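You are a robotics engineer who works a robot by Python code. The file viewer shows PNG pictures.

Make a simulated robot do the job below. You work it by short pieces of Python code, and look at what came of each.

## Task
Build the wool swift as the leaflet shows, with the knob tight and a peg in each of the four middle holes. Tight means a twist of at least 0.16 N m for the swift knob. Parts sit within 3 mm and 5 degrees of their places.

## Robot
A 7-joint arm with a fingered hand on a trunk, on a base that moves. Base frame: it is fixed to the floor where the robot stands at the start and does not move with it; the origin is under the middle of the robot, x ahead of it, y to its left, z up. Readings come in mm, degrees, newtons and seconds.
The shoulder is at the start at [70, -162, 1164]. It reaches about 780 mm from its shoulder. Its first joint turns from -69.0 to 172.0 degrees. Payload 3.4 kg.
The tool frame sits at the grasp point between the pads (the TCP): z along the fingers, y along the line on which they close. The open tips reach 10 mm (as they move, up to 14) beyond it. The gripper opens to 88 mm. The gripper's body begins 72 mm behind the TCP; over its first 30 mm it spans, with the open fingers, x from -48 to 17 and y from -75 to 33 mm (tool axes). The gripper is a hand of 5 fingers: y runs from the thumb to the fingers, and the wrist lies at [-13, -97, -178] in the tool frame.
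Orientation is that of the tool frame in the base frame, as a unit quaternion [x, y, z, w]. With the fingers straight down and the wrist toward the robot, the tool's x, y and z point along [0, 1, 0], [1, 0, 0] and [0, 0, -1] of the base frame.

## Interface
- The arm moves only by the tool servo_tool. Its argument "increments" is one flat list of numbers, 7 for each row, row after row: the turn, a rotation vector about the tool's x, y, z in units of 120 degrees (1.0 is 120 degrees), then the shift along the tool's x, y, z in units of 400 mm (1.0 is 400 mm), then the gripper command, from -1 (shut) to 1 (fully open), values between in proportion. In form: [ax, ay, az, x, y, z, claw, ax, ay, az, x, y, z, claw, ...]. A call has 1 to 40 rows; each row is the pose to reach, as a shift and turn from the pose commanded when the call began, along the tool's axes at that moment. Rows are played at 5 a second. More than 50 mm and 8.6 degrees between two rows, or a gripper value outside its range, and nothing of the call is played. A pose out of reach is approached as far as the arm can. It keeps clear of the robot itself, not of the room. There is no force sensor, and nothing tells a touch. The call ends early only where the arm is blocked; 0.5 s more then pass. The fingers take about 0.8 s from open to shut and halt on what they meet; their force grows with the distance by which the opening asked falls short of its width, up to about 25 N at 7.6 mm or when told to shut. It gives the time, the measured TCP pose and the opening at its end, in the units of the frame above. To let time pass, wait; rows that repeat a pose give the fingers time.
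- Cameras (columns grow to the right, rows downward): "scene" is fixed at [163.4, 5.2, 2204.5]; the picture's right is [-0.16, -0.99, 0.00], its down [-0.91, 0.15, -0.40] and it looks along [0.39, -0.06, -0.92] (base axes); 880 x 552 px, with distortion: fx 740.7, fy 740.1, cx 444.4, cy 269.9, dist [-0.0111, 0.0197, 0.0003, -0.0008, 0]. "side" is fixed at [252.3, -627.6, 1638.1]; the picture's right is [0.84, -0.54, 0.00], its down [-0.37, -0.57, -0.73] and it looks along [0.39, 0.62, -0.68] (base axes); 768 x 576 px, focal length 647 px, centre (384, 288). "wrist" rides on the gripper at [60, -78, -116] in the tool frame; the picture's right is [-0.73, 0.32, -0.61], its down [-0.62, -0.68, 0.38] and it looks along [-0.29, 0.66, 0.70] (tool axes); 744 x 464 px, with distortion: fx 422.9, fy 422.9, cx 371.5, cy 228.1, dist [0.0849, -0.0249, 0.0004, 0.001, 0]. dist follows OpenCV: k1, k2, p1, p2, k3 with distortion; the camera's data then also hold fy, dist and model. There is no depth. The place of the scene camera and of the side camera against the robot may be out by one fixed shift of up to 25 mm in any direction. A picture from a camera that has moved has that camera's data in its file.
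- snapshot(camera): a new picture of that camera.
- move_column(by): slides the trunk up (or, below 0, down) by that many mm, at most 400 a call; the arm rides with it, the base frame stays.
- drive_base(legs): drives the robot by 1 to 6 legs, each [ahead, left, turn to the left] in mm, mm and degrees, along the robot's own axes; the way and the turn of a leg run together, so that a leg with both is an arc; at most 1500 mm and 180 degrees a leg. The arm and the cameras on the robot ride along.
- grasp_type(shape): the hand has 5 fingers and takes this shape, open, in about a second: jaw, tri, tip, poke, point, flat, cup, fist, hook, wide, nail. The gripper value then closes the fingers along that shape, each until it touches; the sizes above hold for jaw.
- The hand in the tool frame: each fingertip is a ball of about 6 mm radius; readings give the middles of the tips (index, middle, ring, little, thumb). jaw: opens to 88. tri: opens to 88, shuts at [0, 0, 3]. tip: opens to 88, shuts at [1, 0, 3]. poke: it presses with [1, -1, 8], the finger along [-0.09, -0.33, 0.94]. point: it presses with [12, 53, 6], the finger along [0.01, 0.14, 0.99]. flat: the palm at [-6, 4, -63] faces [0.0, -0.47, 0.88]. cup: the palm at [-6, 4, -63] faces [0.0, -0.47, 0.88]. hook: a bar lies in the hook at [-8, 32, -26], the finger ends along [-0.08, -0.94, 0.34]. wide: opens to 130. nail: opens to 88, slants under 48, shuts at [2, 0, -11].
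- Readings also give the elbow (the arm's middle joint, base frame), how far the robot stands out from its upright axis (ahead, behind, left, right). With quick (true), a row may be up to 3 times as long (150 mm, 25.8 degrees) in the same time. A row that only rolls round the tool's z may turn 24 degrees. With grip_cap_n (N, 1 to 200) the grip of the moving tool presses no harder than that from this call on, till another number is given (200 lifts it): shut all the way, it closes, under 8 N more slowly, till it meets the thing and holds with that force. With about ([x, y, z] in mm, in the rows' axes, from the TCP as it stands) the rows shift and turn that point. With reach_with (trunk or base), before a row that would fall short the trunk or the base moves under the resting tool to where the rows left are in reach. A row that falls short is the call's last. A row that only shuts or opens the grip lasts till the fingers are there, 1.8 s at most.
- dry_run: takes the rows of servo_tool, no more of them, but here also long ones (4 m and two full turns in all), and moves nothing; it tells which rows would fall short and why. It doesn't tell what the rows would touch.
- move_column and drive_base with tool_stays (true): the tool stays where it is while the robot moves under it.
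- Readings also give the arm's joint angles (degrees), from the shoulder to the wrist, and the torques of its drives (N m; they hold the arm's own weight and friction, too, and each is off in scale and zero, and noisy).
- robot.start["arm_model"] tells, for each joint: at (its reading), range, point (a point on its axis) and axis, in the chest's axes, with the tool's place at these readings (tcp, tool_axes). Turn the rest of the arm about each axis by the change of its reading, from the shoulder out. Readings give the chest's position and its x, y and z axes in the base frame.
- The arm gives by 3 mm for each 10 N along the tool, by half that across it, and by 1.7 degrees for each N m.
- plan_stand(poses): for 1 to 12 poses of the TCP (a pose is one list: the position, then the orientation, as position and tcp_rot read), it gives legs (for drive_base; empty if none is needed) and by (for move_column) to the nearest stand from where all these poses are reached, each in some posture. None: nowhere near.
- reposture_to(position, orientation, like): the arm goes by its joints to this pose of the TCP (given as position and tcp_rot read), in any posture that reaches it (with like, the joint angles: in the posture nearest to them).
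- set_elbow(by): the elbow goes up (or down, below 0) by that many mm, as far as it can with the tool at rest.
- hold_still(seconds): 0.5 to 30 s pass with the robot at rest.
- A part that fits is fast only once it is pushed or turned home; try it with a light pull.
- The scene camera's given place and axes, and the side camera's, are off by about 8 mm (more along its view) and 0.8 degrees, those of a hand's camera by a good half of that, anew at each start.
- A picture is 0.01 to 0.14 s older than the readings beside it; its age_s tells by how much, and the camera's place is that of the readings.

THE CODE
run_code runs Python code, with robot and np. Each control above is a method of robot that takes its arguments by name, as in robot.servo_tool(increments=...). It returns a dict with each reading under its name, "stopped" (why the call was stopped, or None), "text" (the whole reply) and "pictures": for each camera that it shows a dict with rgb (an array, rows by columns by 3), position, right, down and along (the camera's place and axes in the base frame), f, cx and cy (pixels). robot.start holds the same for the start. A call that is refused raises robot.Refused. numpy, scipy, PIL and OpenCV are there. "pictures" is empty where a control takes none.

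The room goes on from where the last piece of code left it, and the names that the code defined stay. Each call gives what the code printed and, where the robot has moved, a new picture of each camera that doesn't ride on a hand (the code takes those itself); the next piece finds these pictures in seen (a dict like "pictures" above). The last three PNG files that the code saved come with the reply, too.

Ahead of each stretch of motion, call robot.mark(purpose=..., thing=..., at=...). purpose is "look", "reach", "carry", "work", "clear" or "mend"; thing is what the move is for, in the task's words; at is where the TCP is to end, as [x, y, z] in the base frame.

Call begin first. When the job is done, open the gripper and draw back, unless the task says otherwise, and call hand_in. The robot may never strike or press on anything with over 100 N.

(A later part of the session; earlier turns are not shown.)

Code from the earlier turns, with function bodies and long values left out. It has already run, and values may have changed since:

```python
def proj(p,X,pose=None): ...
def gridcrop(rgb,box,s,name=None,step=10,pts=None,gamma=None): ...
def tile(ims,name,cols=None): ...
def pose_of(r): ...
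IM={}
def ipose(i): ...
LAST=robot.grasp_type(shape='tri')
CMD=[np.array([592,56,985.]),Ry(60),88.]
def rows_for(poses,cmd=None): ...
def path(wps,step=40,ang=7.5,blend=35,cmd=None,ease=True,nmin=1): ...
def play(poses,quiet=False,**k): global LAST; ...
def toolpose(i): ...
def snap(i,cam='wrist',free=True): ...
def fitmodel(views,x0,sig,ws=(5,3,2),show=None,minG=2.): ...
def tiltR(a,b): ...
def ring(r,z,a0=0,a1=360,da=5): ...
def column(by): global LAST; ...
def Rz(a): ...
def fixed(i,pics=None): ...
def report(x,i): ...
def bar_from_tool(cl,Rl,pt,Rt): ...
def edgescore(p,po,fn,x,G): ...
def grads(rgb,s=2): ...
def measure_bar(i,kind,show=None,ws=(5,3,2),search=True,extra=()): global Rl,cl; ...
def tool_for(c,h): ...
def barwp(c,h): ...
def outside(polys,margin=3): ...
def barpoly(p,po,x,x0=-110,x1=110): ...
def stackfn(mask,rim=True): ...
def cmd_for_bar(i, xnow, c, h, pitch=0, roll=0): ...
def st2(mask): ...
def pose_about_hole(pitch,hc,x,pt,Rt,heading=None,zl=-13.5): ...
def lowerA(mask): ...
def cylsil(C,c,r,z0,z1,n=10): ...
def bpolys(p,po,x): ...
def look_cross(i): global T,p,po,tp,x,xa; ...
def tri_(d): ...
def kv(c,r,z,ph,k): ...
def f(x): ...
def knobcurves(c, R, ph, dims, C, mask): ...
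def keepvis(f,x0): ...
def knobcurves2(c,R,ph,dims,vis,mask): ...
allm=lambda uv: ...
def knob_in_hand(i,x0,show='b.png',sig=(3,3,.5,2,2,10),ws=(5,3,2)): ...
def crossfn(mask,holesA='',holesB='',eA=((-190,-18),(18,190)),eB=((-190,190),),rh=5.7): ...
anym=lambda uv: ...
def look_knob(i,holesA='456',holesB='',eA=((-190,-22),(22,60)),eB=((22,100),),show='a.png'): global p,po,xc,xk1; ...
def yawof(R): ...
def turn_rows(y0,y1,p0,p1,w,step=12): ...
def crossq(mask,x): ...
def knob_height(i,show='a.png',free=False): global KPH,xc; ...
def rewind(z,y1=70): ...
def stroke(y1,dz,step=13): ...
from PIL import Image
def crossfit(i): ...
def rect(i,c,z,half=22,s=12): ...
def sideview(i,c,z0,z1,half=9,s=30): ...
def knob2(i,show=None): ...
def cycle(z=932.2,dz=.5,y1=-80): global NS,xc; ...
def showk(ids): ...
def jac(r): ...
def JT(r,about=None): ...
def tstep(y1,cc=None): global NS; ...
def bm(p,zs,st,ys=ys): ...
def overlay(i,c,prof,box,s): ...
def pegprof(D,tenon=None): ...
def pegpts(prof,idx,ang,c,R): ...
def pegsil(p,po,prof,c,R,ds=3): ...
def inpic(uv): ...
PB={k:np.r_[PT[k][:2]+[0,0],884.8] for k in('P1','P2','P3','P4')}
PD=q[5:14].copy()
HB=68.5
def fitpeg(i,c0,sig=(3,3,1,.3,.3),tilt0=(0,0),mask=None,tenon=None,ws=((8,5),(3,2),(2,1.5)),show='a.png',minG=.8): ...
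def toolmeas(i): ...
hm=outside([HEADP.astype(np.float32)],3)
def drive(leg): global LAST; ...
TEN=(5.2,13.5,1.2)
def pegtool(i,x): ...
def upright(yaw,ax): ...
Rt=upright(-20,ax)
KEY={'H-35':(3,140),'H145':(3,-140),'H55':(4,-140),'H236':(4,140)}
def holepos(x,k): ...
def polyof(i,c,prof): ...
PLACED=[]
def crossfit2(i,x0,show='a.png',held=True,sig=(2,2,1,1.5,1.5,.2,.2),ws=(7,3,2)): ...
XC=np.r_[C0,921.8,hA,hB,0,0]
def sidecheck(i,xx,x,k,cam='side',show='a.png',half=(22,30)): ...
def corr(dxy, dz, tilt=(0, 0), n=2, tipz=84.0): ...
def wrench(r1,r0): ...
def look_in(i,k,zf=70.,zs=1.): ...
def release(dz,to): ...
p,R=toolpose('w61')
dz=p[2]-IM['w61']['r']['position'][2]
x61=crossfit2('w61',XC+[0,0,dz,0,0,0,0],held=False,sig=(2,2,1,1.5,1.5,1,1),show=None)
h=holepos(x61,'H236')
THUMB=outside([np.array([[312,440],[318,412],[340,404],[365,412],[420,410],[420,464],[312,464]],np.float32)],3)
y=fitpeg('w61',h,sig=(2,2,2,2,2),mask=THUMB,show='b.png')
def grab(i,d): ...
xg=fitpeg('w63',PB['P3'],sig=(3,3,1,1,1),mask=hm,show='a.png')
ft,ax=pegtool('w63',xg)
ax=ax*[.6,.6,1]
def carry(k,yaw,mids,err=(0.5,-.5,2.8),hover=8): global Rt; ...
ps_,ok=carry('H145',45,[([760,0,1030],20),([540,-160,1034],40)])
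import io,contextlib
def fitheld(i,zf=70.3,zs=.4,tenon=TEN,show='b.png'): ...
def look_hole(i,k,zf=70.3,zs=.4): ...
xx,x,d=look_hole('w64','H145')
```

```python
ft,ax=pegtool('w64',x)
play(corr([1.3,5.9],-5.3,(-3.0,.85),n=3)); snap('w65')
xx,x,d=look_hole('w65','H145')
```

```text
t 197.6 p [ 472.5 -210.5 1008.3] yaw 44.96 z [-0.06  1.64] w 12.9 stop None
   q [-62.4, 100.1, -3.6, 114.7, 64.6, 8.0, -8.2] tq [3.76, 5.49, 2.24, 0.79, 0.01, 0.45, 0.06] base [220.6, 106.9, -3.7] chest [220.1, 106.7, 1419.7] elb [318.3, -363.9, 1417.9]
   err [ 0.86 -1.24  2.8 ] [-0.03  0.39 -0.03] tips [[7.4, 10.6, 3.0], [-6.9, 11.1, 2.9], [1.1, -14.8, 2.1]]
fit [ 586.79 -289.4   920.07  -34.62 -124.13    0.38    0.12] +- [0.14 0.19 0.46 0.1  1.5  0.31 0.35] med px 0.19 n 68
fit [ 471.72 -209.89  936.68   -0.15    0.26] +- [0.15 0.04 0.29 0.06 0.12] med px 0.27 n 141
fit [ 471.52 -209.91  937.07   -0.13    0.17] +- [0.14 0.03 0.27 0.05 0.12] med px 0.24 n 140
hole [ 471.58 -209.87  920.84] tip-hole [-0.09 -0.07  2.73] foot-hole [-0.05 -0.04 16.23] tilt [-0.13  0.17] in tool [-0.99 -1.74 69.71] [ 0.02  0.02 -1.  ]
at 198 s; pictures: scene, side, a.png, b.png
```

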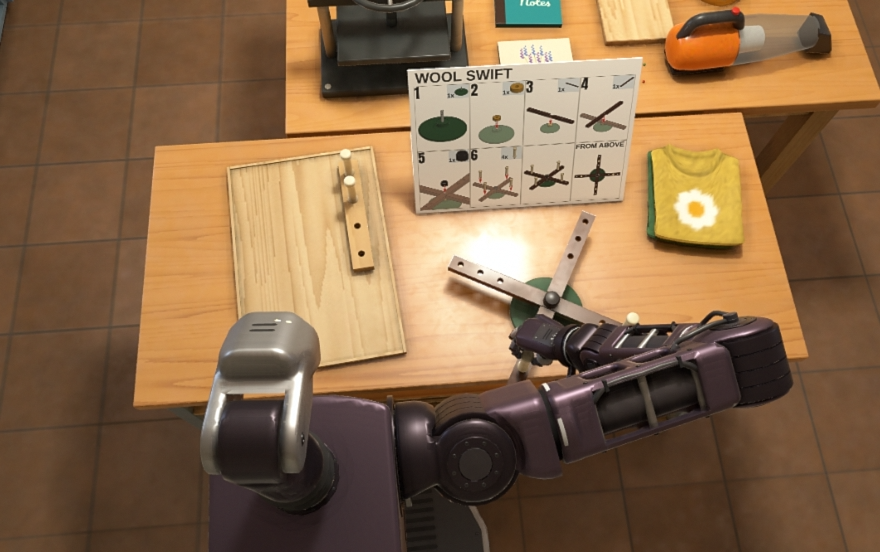

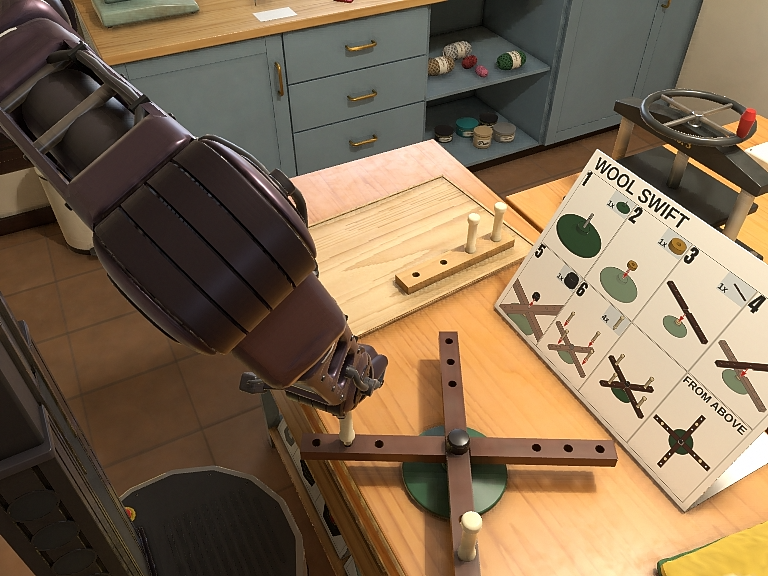

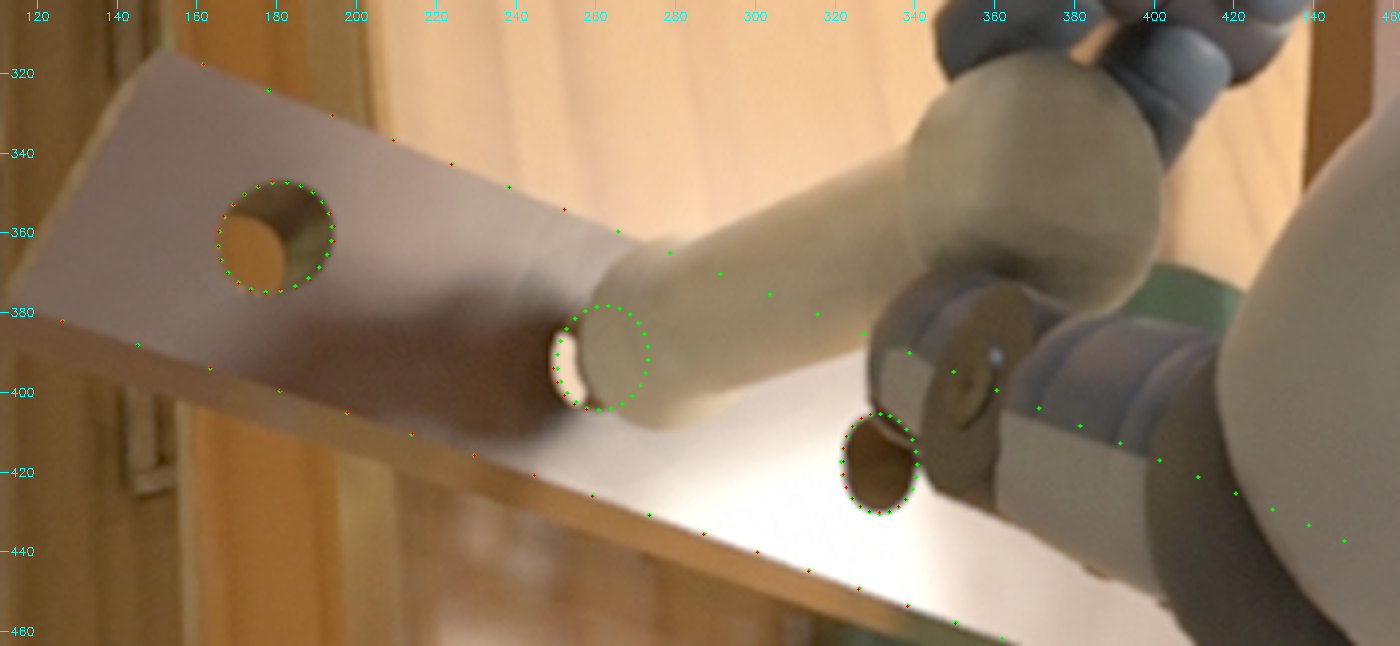

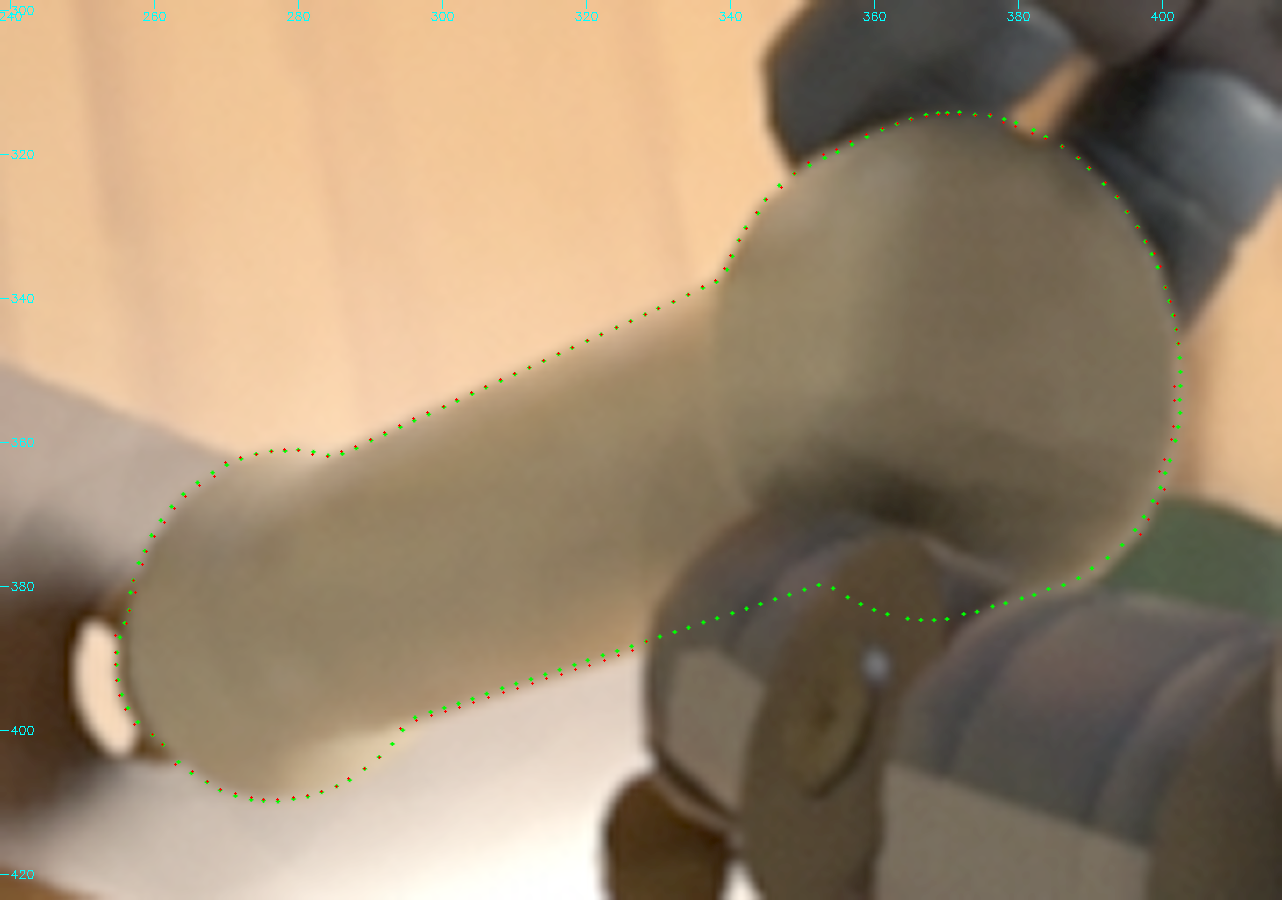

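```python
def insert(k,i1,i2,d,first=8.):
    global xx,x
    c=CMD[0].copy(); e=np.r_[-d[:2],0]; R0=LAST
    play([(c+e+[0,0,-z],CMD[1],0) for z in(1.5,4.5,first)]); snap(i1); 
    xx,x,d1=look_hole(i1,k); print('wrench',wrench(LAST,R0))
    if not(np.linalg.norm(d1[:2])<1.8 and d1[2]<-3): print('not in'); return False
    rest=d1[2]+TEN[1]+1.8; c=CMD[0].copy(); R0=LAST
    play([(c+[0,0,-z*rest],CMD[1],0) for z in(.35,.7,.9,1)]); snap(i2,free=False); print('wrench',wrench(LAST,R0))
    xx,x,d2=look_hole(i2,k) if False else (*look_in(i2,k,zf=69.5),None)
    return True
insert('H145','w66','w67',d*0)
```

```text
t 199.2 p [ 471.6 -210.7 1003.1] yaw 44.96 z [-0.06  1.64] w 13.9 stop None
   q [-66.9, 99.8, 0.6, 114.0, 64.6, 7.9, -8.5] tq [3.56, 3.88, 2.5, 1.47, 0.07, 0.46, -0.02] base [220.6, 106.9, -3.7] chest [219.9, 106.7, 1419.7] elb [318.5, -365.4, 1413.5]
   err [-0.04 -1.44  5.6 ] [-0.03  0.39 -0.03] tips [[7.9, 10.9, 2.7], [-8.3, 10.8, 2.8], [0.1, -15.2, 2.4]]
fit [ 587.22 -289.22  918.63  -34.56 -124.13    0.34    0.16] +- [0.16 0.21 0.5  0.1  1.5  0.31 0.35] med px 0.15 n 57
fit [ 472.13 -209.6   930.61    0.69   -0.47] +- [0.15 0.04 0.31 0.06 0.13] med px 0.30 n 131
fit [ 471.77 -209.59  931.39    0.83   -0.6 ] +- [0.13 0.03 0.26 0.05 0.12] med px 0.22 n 136
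hole [ 471.93 -209.81  919.43] tip-hole [-0.02  0.42 -1.53] foot-hole [-0.16  0.22 11.96] tilt [ 0.83 -0.6 ] in tool [-1.   -1.   68.86] [ 0.02  0.   -1.  ]
wrench [ 0.57  2.4  -3.63 -0.05 -0.16 -0.04]
not in
at 199 s; pictures: scene, side, a.png, b.png
```

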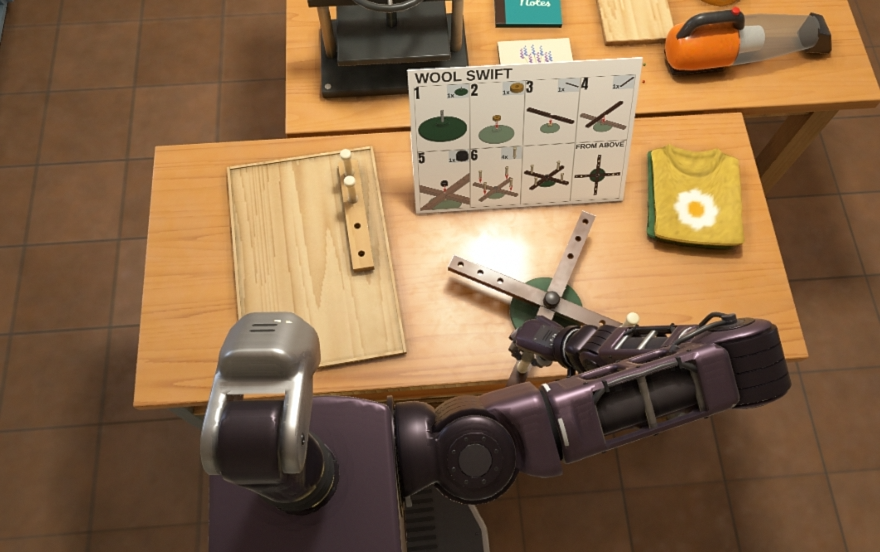

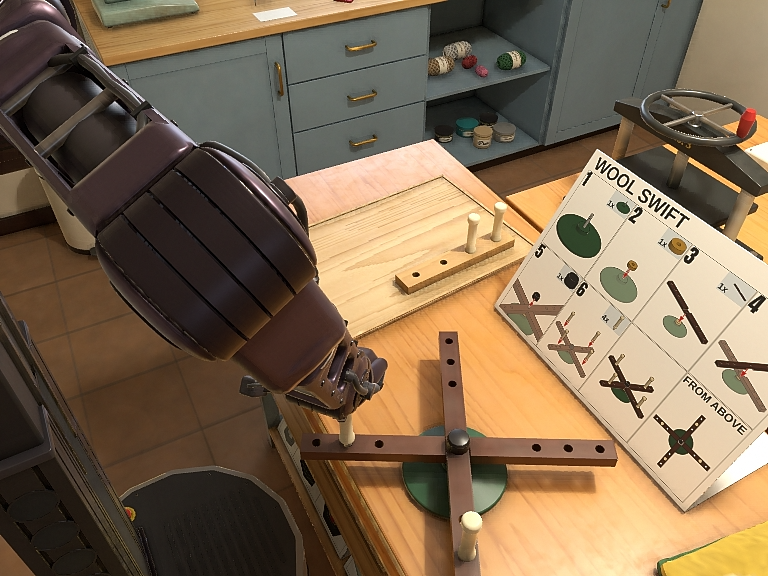

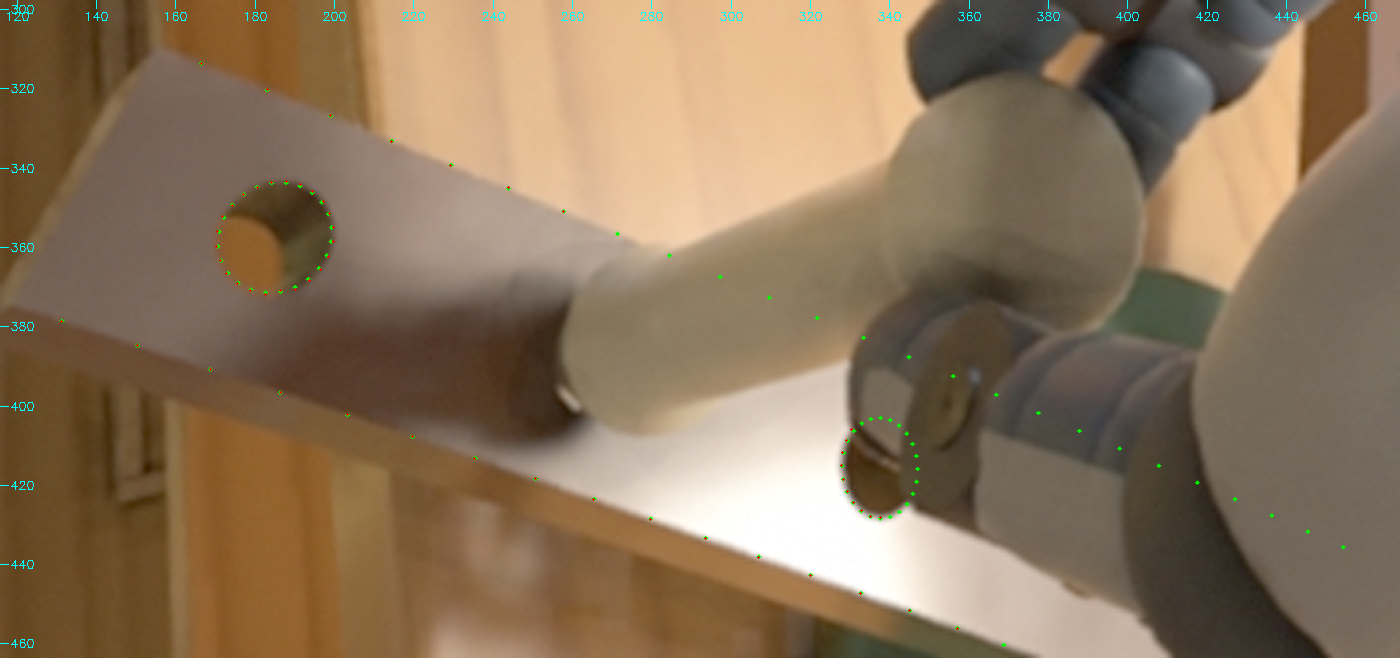

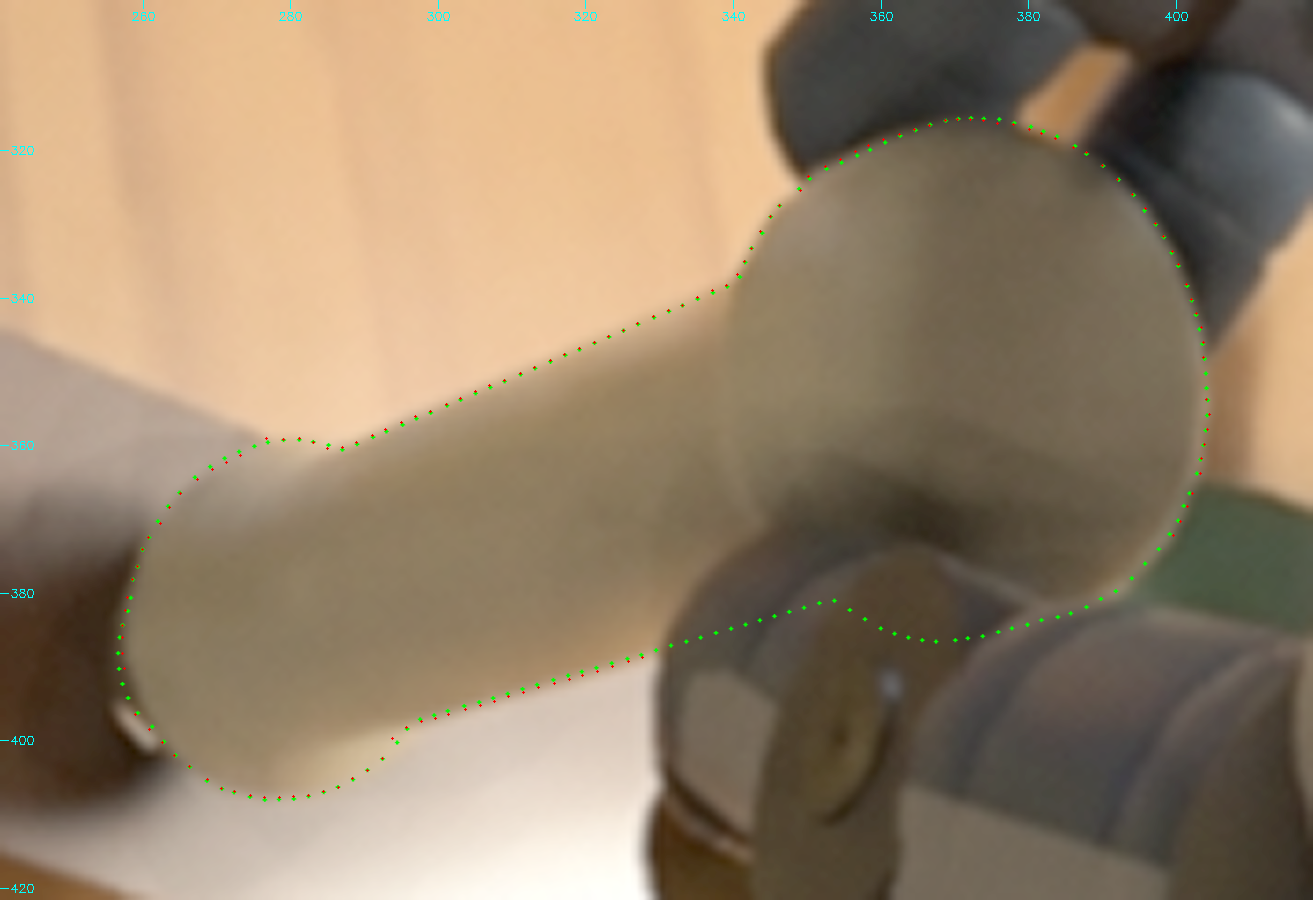

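```python
fixed('f66')
for i in('w65','w66'):
    with contextlib.redirect_stdout(io.StringIO()):
        xx,x,d=look_hole(i,'H145')
    p,R=toolpose(i); h=holepos(xx,'H145'); print(i,'hole in tool',R.T@(h-p),'tool',p,'tip-hole',d)
P=IM['w66']['p'];po=ipose('w66'); Rp=tiltR(x[3],x[4])
pts=proj(P,np.vstack([ring(5.7,0,0,350,10)+h]),po)
tile([gridcrop(P['rgb'],(240,365,290,415),15,gamma=.7,pts=pts,step=10),gridcrop(IM['w57']['p']['rgb'],(235,362,285,412),15,gamma=.5,step=10)],'b.png')
sidecheck('f66',xx,x,'H145',half=(38,12),show='c.png')
# hole size in the sharp pictures
for i,k in(('w64','H145'),('w55','H236')):
    P=IM[i]['p'];po=ipose(i)
    with contextlib.redirect_stdout(io.StringIO()): x_=crossfit2(i,XC+[0,0,-1,0,0,0,0],show=None)
    for s in (100,180):
        j,sg=KEY[k]; c_=x_[:3]+tiltR(x_[5],x_[6])@Rz(x_[j])@[np.sign(sg)*s,0,0]
        fitmodel([(P,po,lambda q:[(ring(q[2],0,0,355,8)+c_+[q[0],q[1],0],{'mask':inpic})])],[0,0,5.7],[1,1,1],ws=(2,2),minG=1.)
```

```text
w65 hole in tool [-1.32 -2.01 85.94] tool [ 471.98 -209.96 1006.82] tip-hole [-0.09 -0.07  2.73]
w66 hole in tool [-1.5  -1.3  80.82] tool [ 471.66 -210.12 1000.27] tip-hole [-0.02  0.42 -1.53]
side right axis [ 0.84 -0.55 -0.  ] mm/px 1.3172762076717424
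fit [-0.01  0.05  5.69] +- [0.06 0.05 0.04] med px 0.09 n 44
fit [ 0.13 -0.12  5.85] +- [0.04 0.04 0.03] med px 0.08 n 45
fit [0.05 0.11 5.83] +- [0.04 0.04 0.03] med px 0.07 n 45
fit [ 0.05 -0.07  5.72] +- [0.08 0.07 0.06] med px 0.07 n 32
at 199 s; pictures: a.png, b.png, c.png
```

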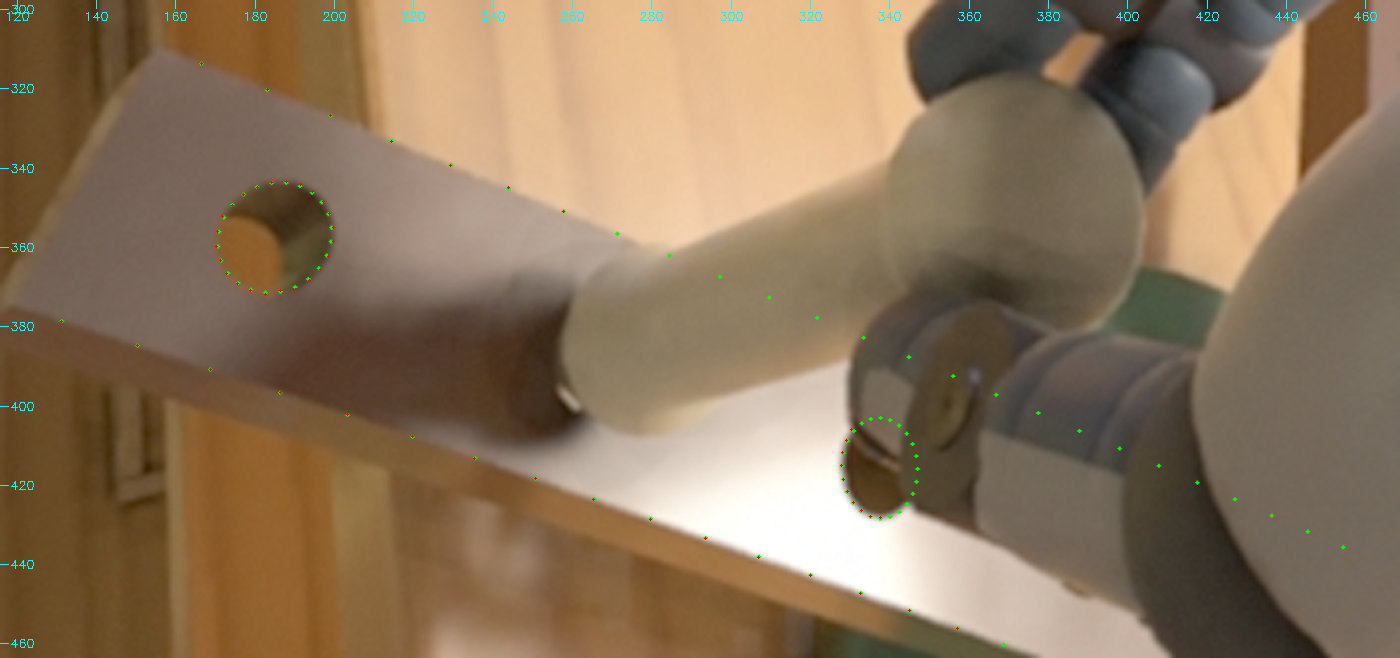

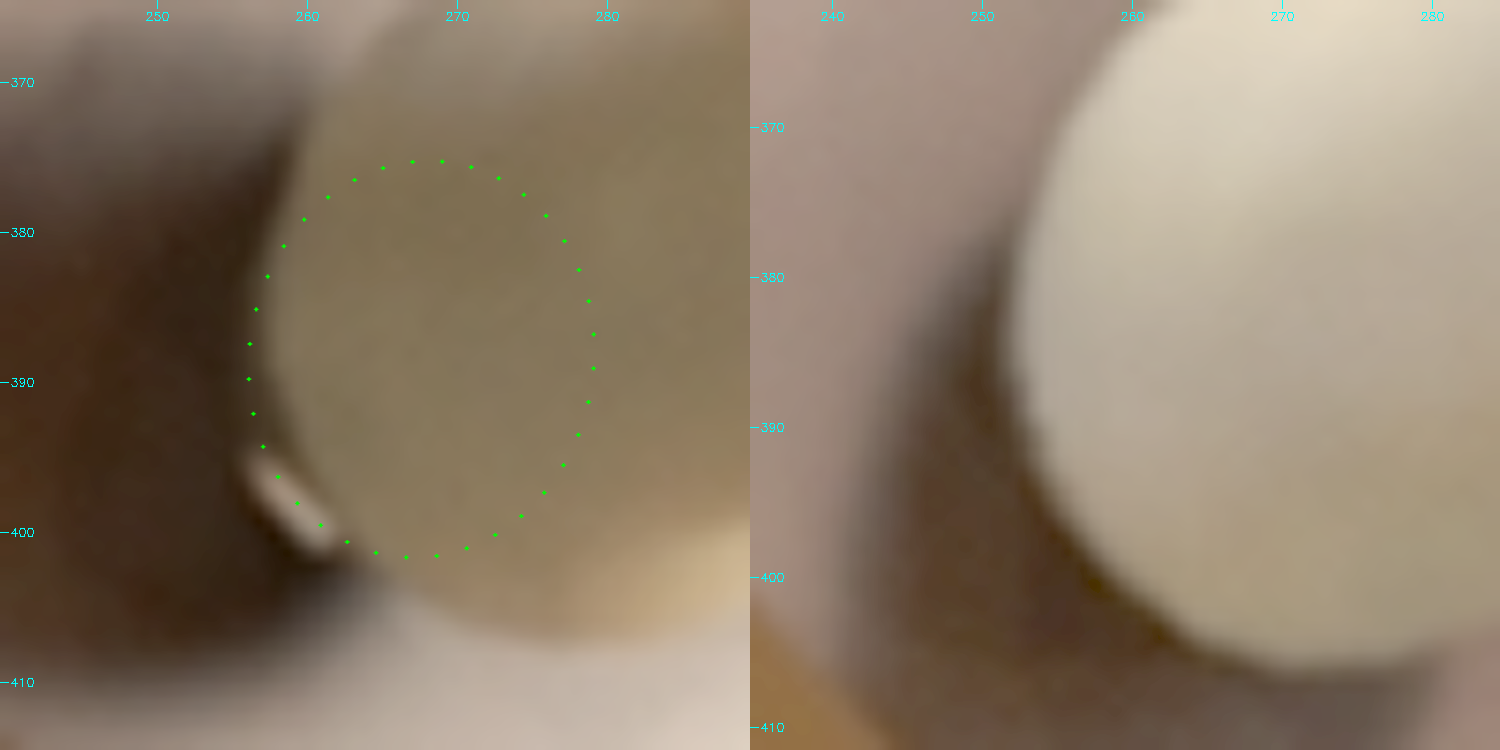

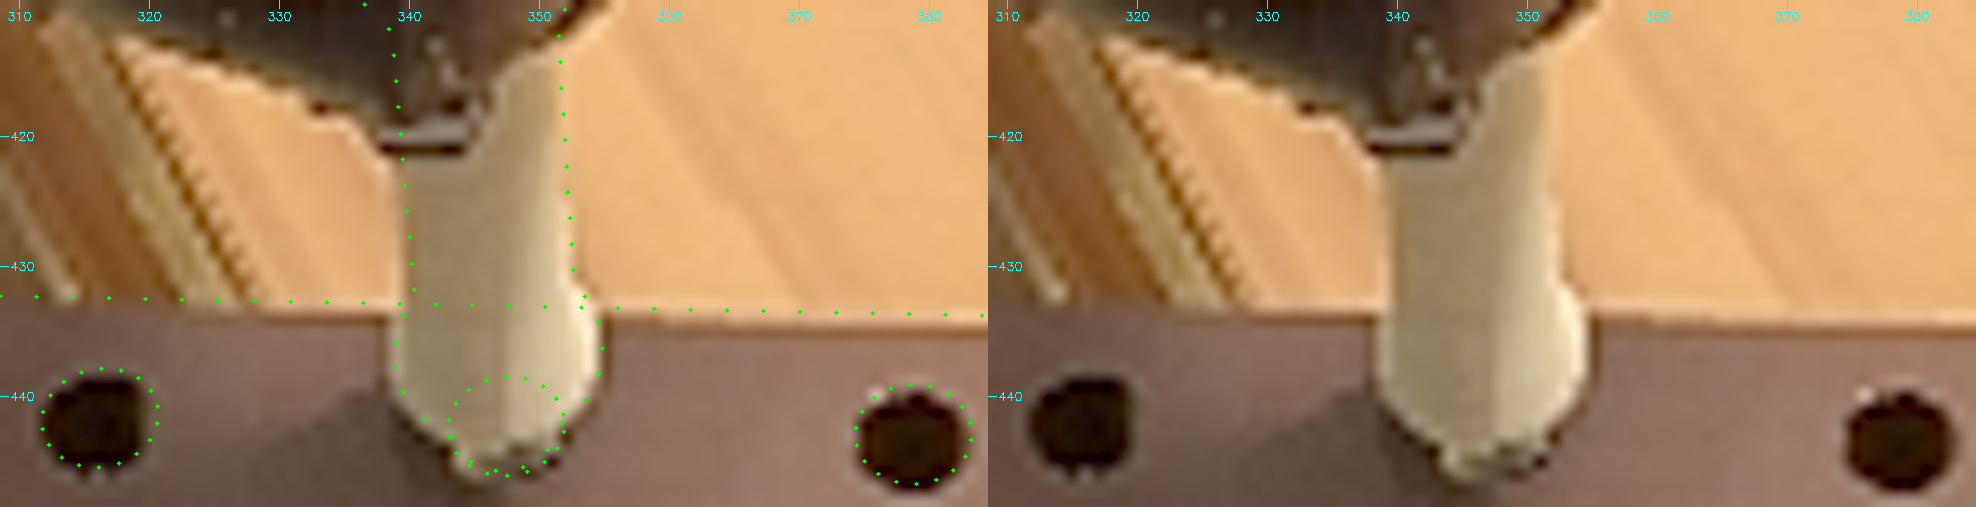

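```python
def load(r1,r0):
    p,R=pose_of(r1); J=JT(r1,p+R@[0,0,80])[:,:3]; sg=np.array([.8,.8,.5,.5,.08,.08,.05]); pri=np.array([.7,.7,30])
    M=np.vstack([J/sg[:,None],np.diag(1/pri)]); w=np.linalg.lstsq(M,np.r_[(np.array(r1['joint torques'])-r0['joint torques'])/sg,np.zeros(3)],rcond=None)[0]
    return w,np.sqrt(np.diag(np.linalg.inv(M.T@M)))
print(load(IM['w66']['r'],IM['w65']['r'])); print(JT(LAST)[:,:3])
for i in('w58','w59','w60'): print(i,load(IM[i]['r'],IM['w57']['r']))
```

```text
(array([ 0.21,  0.03, -0.31]), array([0.53, 0.58, 1.82]))
[[ 0.41 -0.03  0.2 ]
 [ 0.13  0.01  0.05]
 [ 0.42  0.05  0.18]
 [-0.11  0.43  0.13]
 [ 0.    0.01  0.  ]
 [ 0.15  0.1   0.1 ]
 [-0.01  0.03  0.01]]
w58 (array([ 0.1 ,  0.06, -0.25]), array([0.53, 0.3 , 1.22]))
w59 (array([-0.38,  0.23, -0.41]), array([0.53, 0.31, 1.23]))
w60 (array([ 0.16,  0.36, -2.18]), array([0.53, 0.31, 1.23]))
at 199 s; pictures: none, as the robot has not moved
```

```python
R0=IM['w65']['r']; c=CMD[0].copy()
play([(c+[0,0,-z],CMD[1],0) for z in(2,4.5,6)]); snap('w67')
xx,x,d=look_hole('w67','H145'); f=load(LAST,R0)[0]; print(f)
if d[2]<-5 and f[2]>-4:
    rest=d[2]+TEN[1]+1.5; c=CMD[0].copy()
    play([(c+[0,0,-z*rest],CMD[1],0) for z in(.45,.85,1)]); snap('w68',free=False); print(load(LAST,R0))
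    xx,x,d=look_hole('w68','H145')
```

```text
t 199.8 p [ 469.5 -210.7 1004. ] yaw 44.96 z [-0.06  1.64] w 13.3 stop None
   q [-66.8, 99.6, 0.5, 114.0, 64.5, 7.9, -8.7] tq [4.4, 3.85, 2.12, 1.25, -0.02, 0.47, -0.01] base [220.6, 106.9, -3.7] chest [219.8, 106.7, 1419.7] elb [314.2, -367.3, 1411.7]
   err [-2.14 -1.44 12.5 ] [-0.03  0.39 -0.03] tips [[7.8, 10.2, 3.3], [-7.6, 10.5, 3.2], [0.1, -15.2, 2.4]]
fit [ 587.24 -289.25  915.73  -34.59 -124.13    0.34    0.28] +- [0.16 0.22 0.49 0.11 1.5  0.31 0.35] med px 0.13 n 56
fit [ 472.08 -209.51  927.49    0.87   -1.  ] +- [0.16 0.04 0.32 0.06 0.14] med px 0.38 n 127
fit [ 471.61 -209.53  928.54    0.98   -1.09] +- [0.14 0.04 0.26 0.05 0.12] med px 0.21 n 134
hole [ 471.99 -209.77  916.76] tip-hole [-0.13  0.47 -1.72] foot-hole [-0.39  0.24 11.78] tilt [ 0.98 -1.09] in tool [-1.65 -0.55 68.95] [ 0.02 -0.   -1.  ]
[ 0.26 -0.09 -0.22]
at 200 s; pictures: scene, side, a.png, b.png
```

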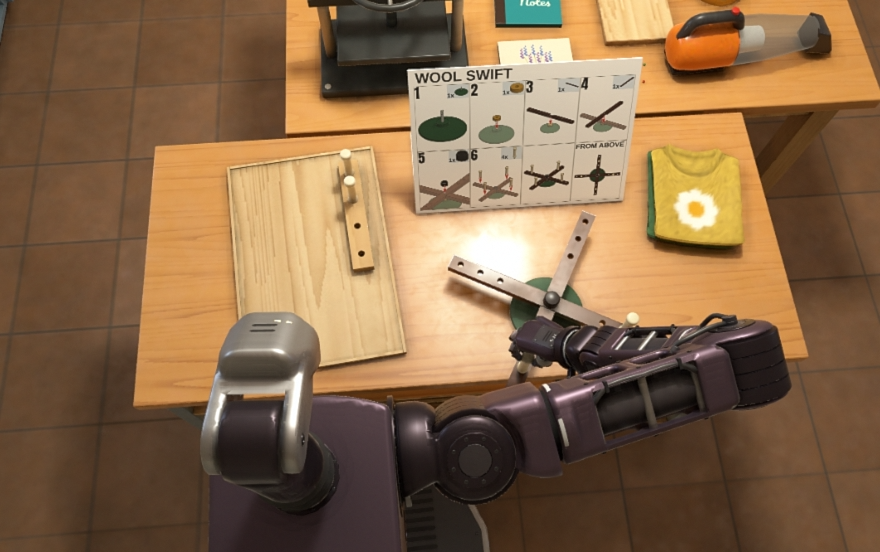

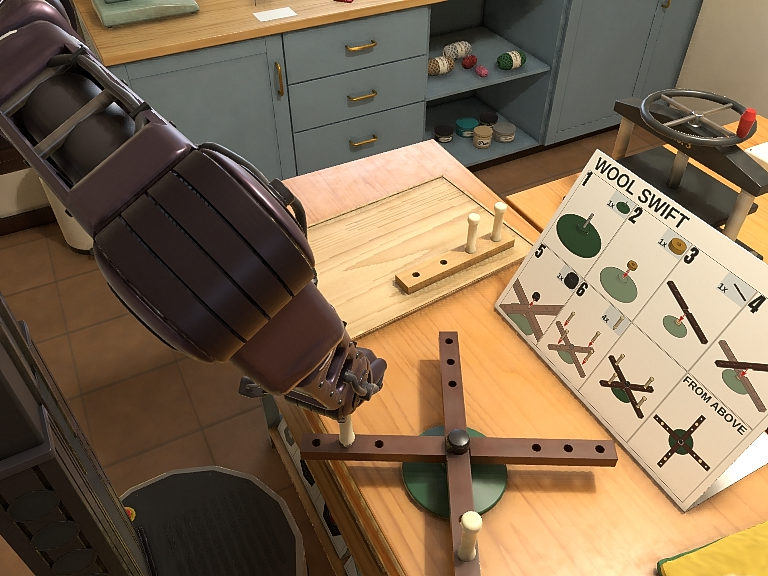

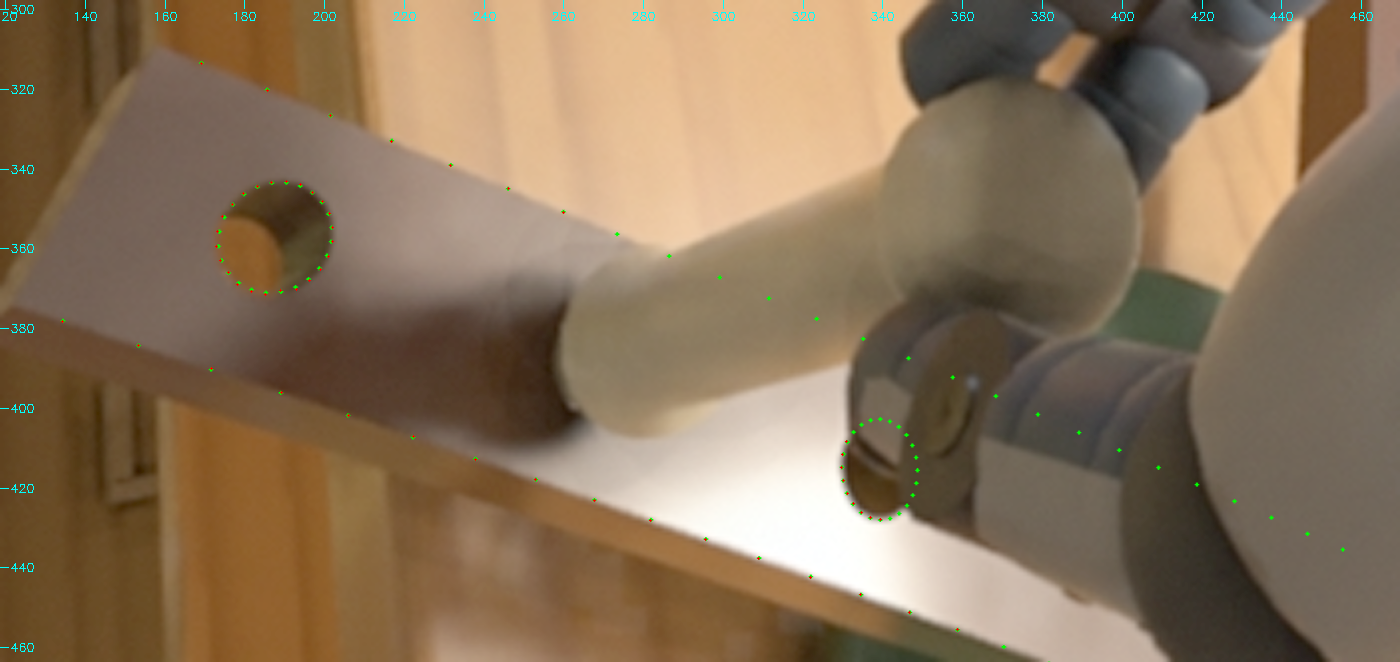

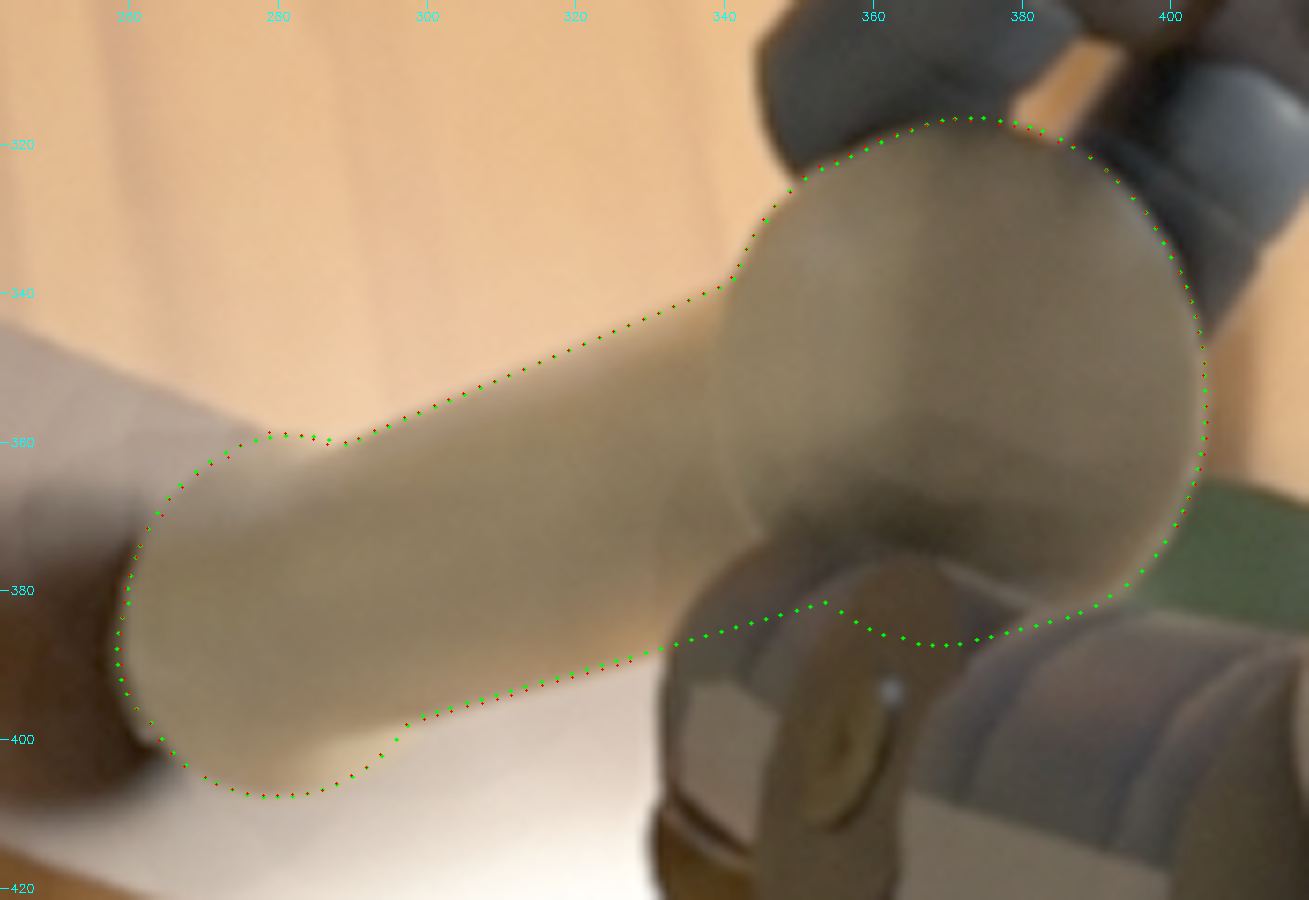

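```python
print(LAST['text']); print(IM['w66']['r']['text'])
c=CMD[0].copy()
r=robot.dry_run(increments=rows_for([(c+[0,0,-z],CMD[1],0) for z in(0,3,6,10,14)])); print(r['text'])
```

```text
time_s: 199.8
position: [469.5, -210.7, 1004.0]
tcp_rot: [0.383, 0.924, 0.013, -0.006]
gripper_width: 13.3
shape: tri
fingertips: [[7.8, 10.2, 3.3], [-7.6, 10.5, 3.2], [-21.1, -4.1, -55.3], [-30.9, -5.2, -59.5], [0.1, -15.2, 2.4]]
joint angles: [-66.8, 99.6, 0.5, 114.0, 64.5, 7.9, -8.7]
joint torques: [4.4, 3.85, 2.12, 1.25, -0.02, 0.47, -0.01]
elbow: [314.2, -367.3, 1411.7]
out of reach, approached as far as the arm can: row 2 (row 2: joint 1 at its end (1 is at the shoulder); short by 4.0 mm and 0.0 degrees)
joints allow a turn about the tool's z of: [100.0, 0.0]
trunk travel left (down, up): [-905.0, 35.0]
robot x, y, heading: [220.6, 106.9, -3.7]
stands out: [323.0, 261.0, 261.0, 535.0]
chest position: [219.8, 106.7, 1419.7]
chest axes: [[0.9979, -0.064, 0.0001], [0.064, 0.9979, 0.0012], [-0.0001, -0.0012, 1.0]]
time_s: 199.2
position: [471.6, -210.7, 1003.1]
tcp_rot: [0.383, 0.924, 0.013, -0.006]
gripper_width: 13.9
shape: tri
fingertips: [[7.9, 10.9, 2.7], [-8.3, 10.8, 2.8], [-21.1, -4.1, -55.3], [-30.9, -5.2, -59.5], [0.1, -15.2, 2.4]]
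joint angles: [-66.9, 99.8, 0.6, 114.0, 64.6, 7.9, -8.5]
joint torques: [3.56, 3.88, 2.5, 1.47, 0.07, 0.46, -0.02]
elbow: [318.5, -365.4, 1413.5]
out of reach, approached as far as the arm can: row 3 (row 3: joint 1 at its end (1 is at the shoulder); short by 4.0 mm and 0.0 degrees)
joints allow a turn about the tool's z of: [100.0, 0.0]
trunk travel left (down, up): [-905.0, 35.0]
robot x, y, heading: [220.6, 106.9, -3.7]
stands out: [324.0, 261.0, 261.0, 534.0]
chest position: [219.9, 106.7, 1419.7]
chest axes: [[0.9979, -0.064, 0.0], [0.064, 0.9979, 0.0012], [-0.0001, -0.0012, 1.0]]
would fall short: row 3, 4, 5 (row 3: joint 1 at its end (1 is at the shoulder); short by 5.0 mm and 0.0 degrees; another posture of the arm reaches the last pose; with reach_with the robot looks for a place from which the rows are in reach)
fingertips at the last pose, as now bent (base frame): [[472.0, -198.0, 987.0], [484.0, -209.0, 987.0], [482.0, -230.0, 1045.0], [489.0, -238.0, 1048.0], [460.0, -222.0, 988.0]]
at 200 s; pictures: scene, side
```

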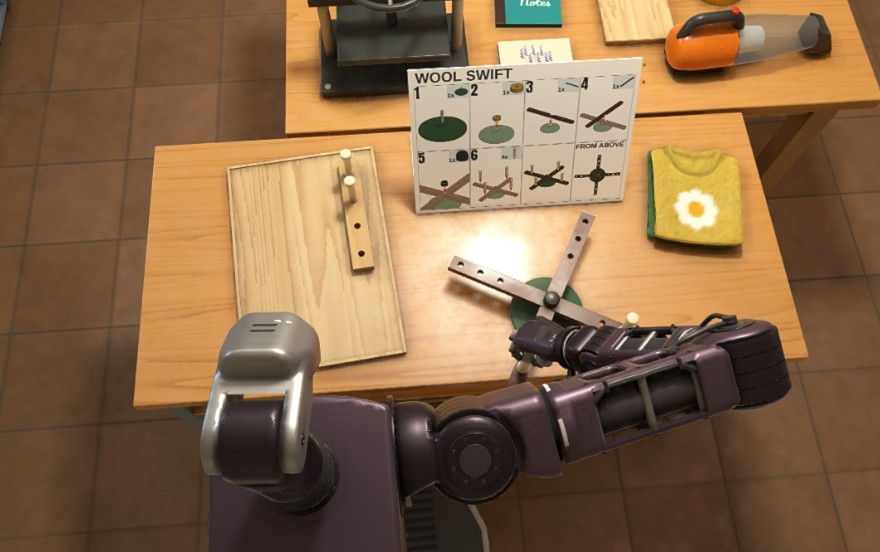

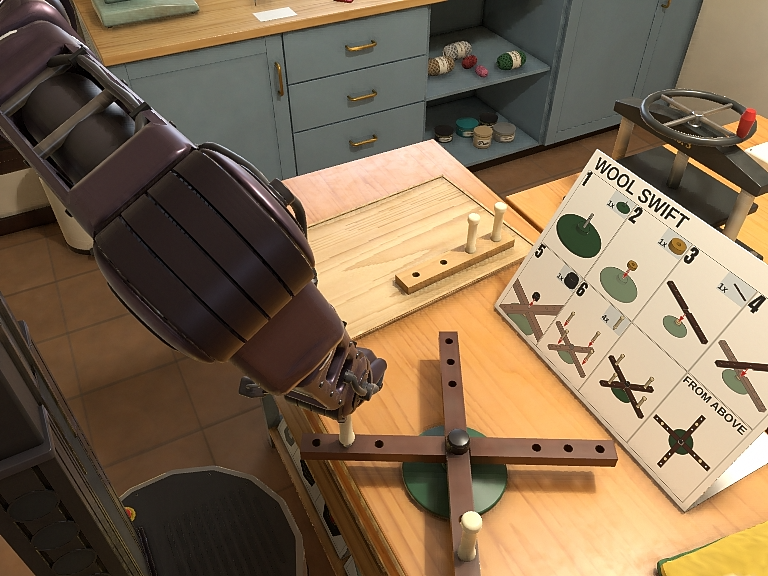

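```python
_play=play
def play(poses,quiet=False,**k):
    r=_play(poses,quiet=quiet,**k)
    if 'out of reach' in r['text']: print('   !!',[l for l in r['text'].split('\n') if 'out of reach' in l])
    return r
CMD[0]=np.array([470.5,-210.7,1003.4])-[.7,-1.3,2.5]
column(-13); snap('w68',free=False); print(load(LAST,IM['w67']['r']))
xx,x,d=look_hole('w68','H145')
```

```text
t 200.6 p [ 471.2 -212.   989.7] yaw 44.96 z [-0.    1.49] w 13.4 stop None
   q [-67.5, 99.5, 1.2, 113.8, 63.9, 7.9, -8.2] tq [3.51, 3.8, 2.26, 1.19, 0.08, 0.44, -0.01] base [220.6, 106.9, -3.7] chest [220.1, 105.7, 1407.9] elb [316.6, -363.7, 1400.5]
   err [ 1.4 -2.6  1.8]
(array([-0.07,  0.15, -0.44]), array([0.53, 0.58, 1.83]))
fit [ 586.78 -291.05  922.59  -34.56 -124.13   -0.01    0.17] +- [0.23 0.28 0.81 0.13 1.5  0.33 0.35] med px 0.22 n 46
fit [ 469.98 -211.59  920.64    0.88    0.77] +- [0.15 0.04 0.29 0.06 0.13] med px 0.31 n 126
fit [ 469.69 -211.54  921.23    1.02    0.81] +- [0.13 0.04 0.25 0.05 0.13] med px 0.22 n 137
hole [ 471.48 -211.63  922.91] tip-hole [ -1.97   0.33 -15.18] foot-hole [-1.78  0.1  -1.68] tilt [1.02 0.81] in tool [-0.14 -1.92 68.89] [-0.    0.02 -1.  ]
at 201 s; pictures: scene, side, a.png, b.png
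```

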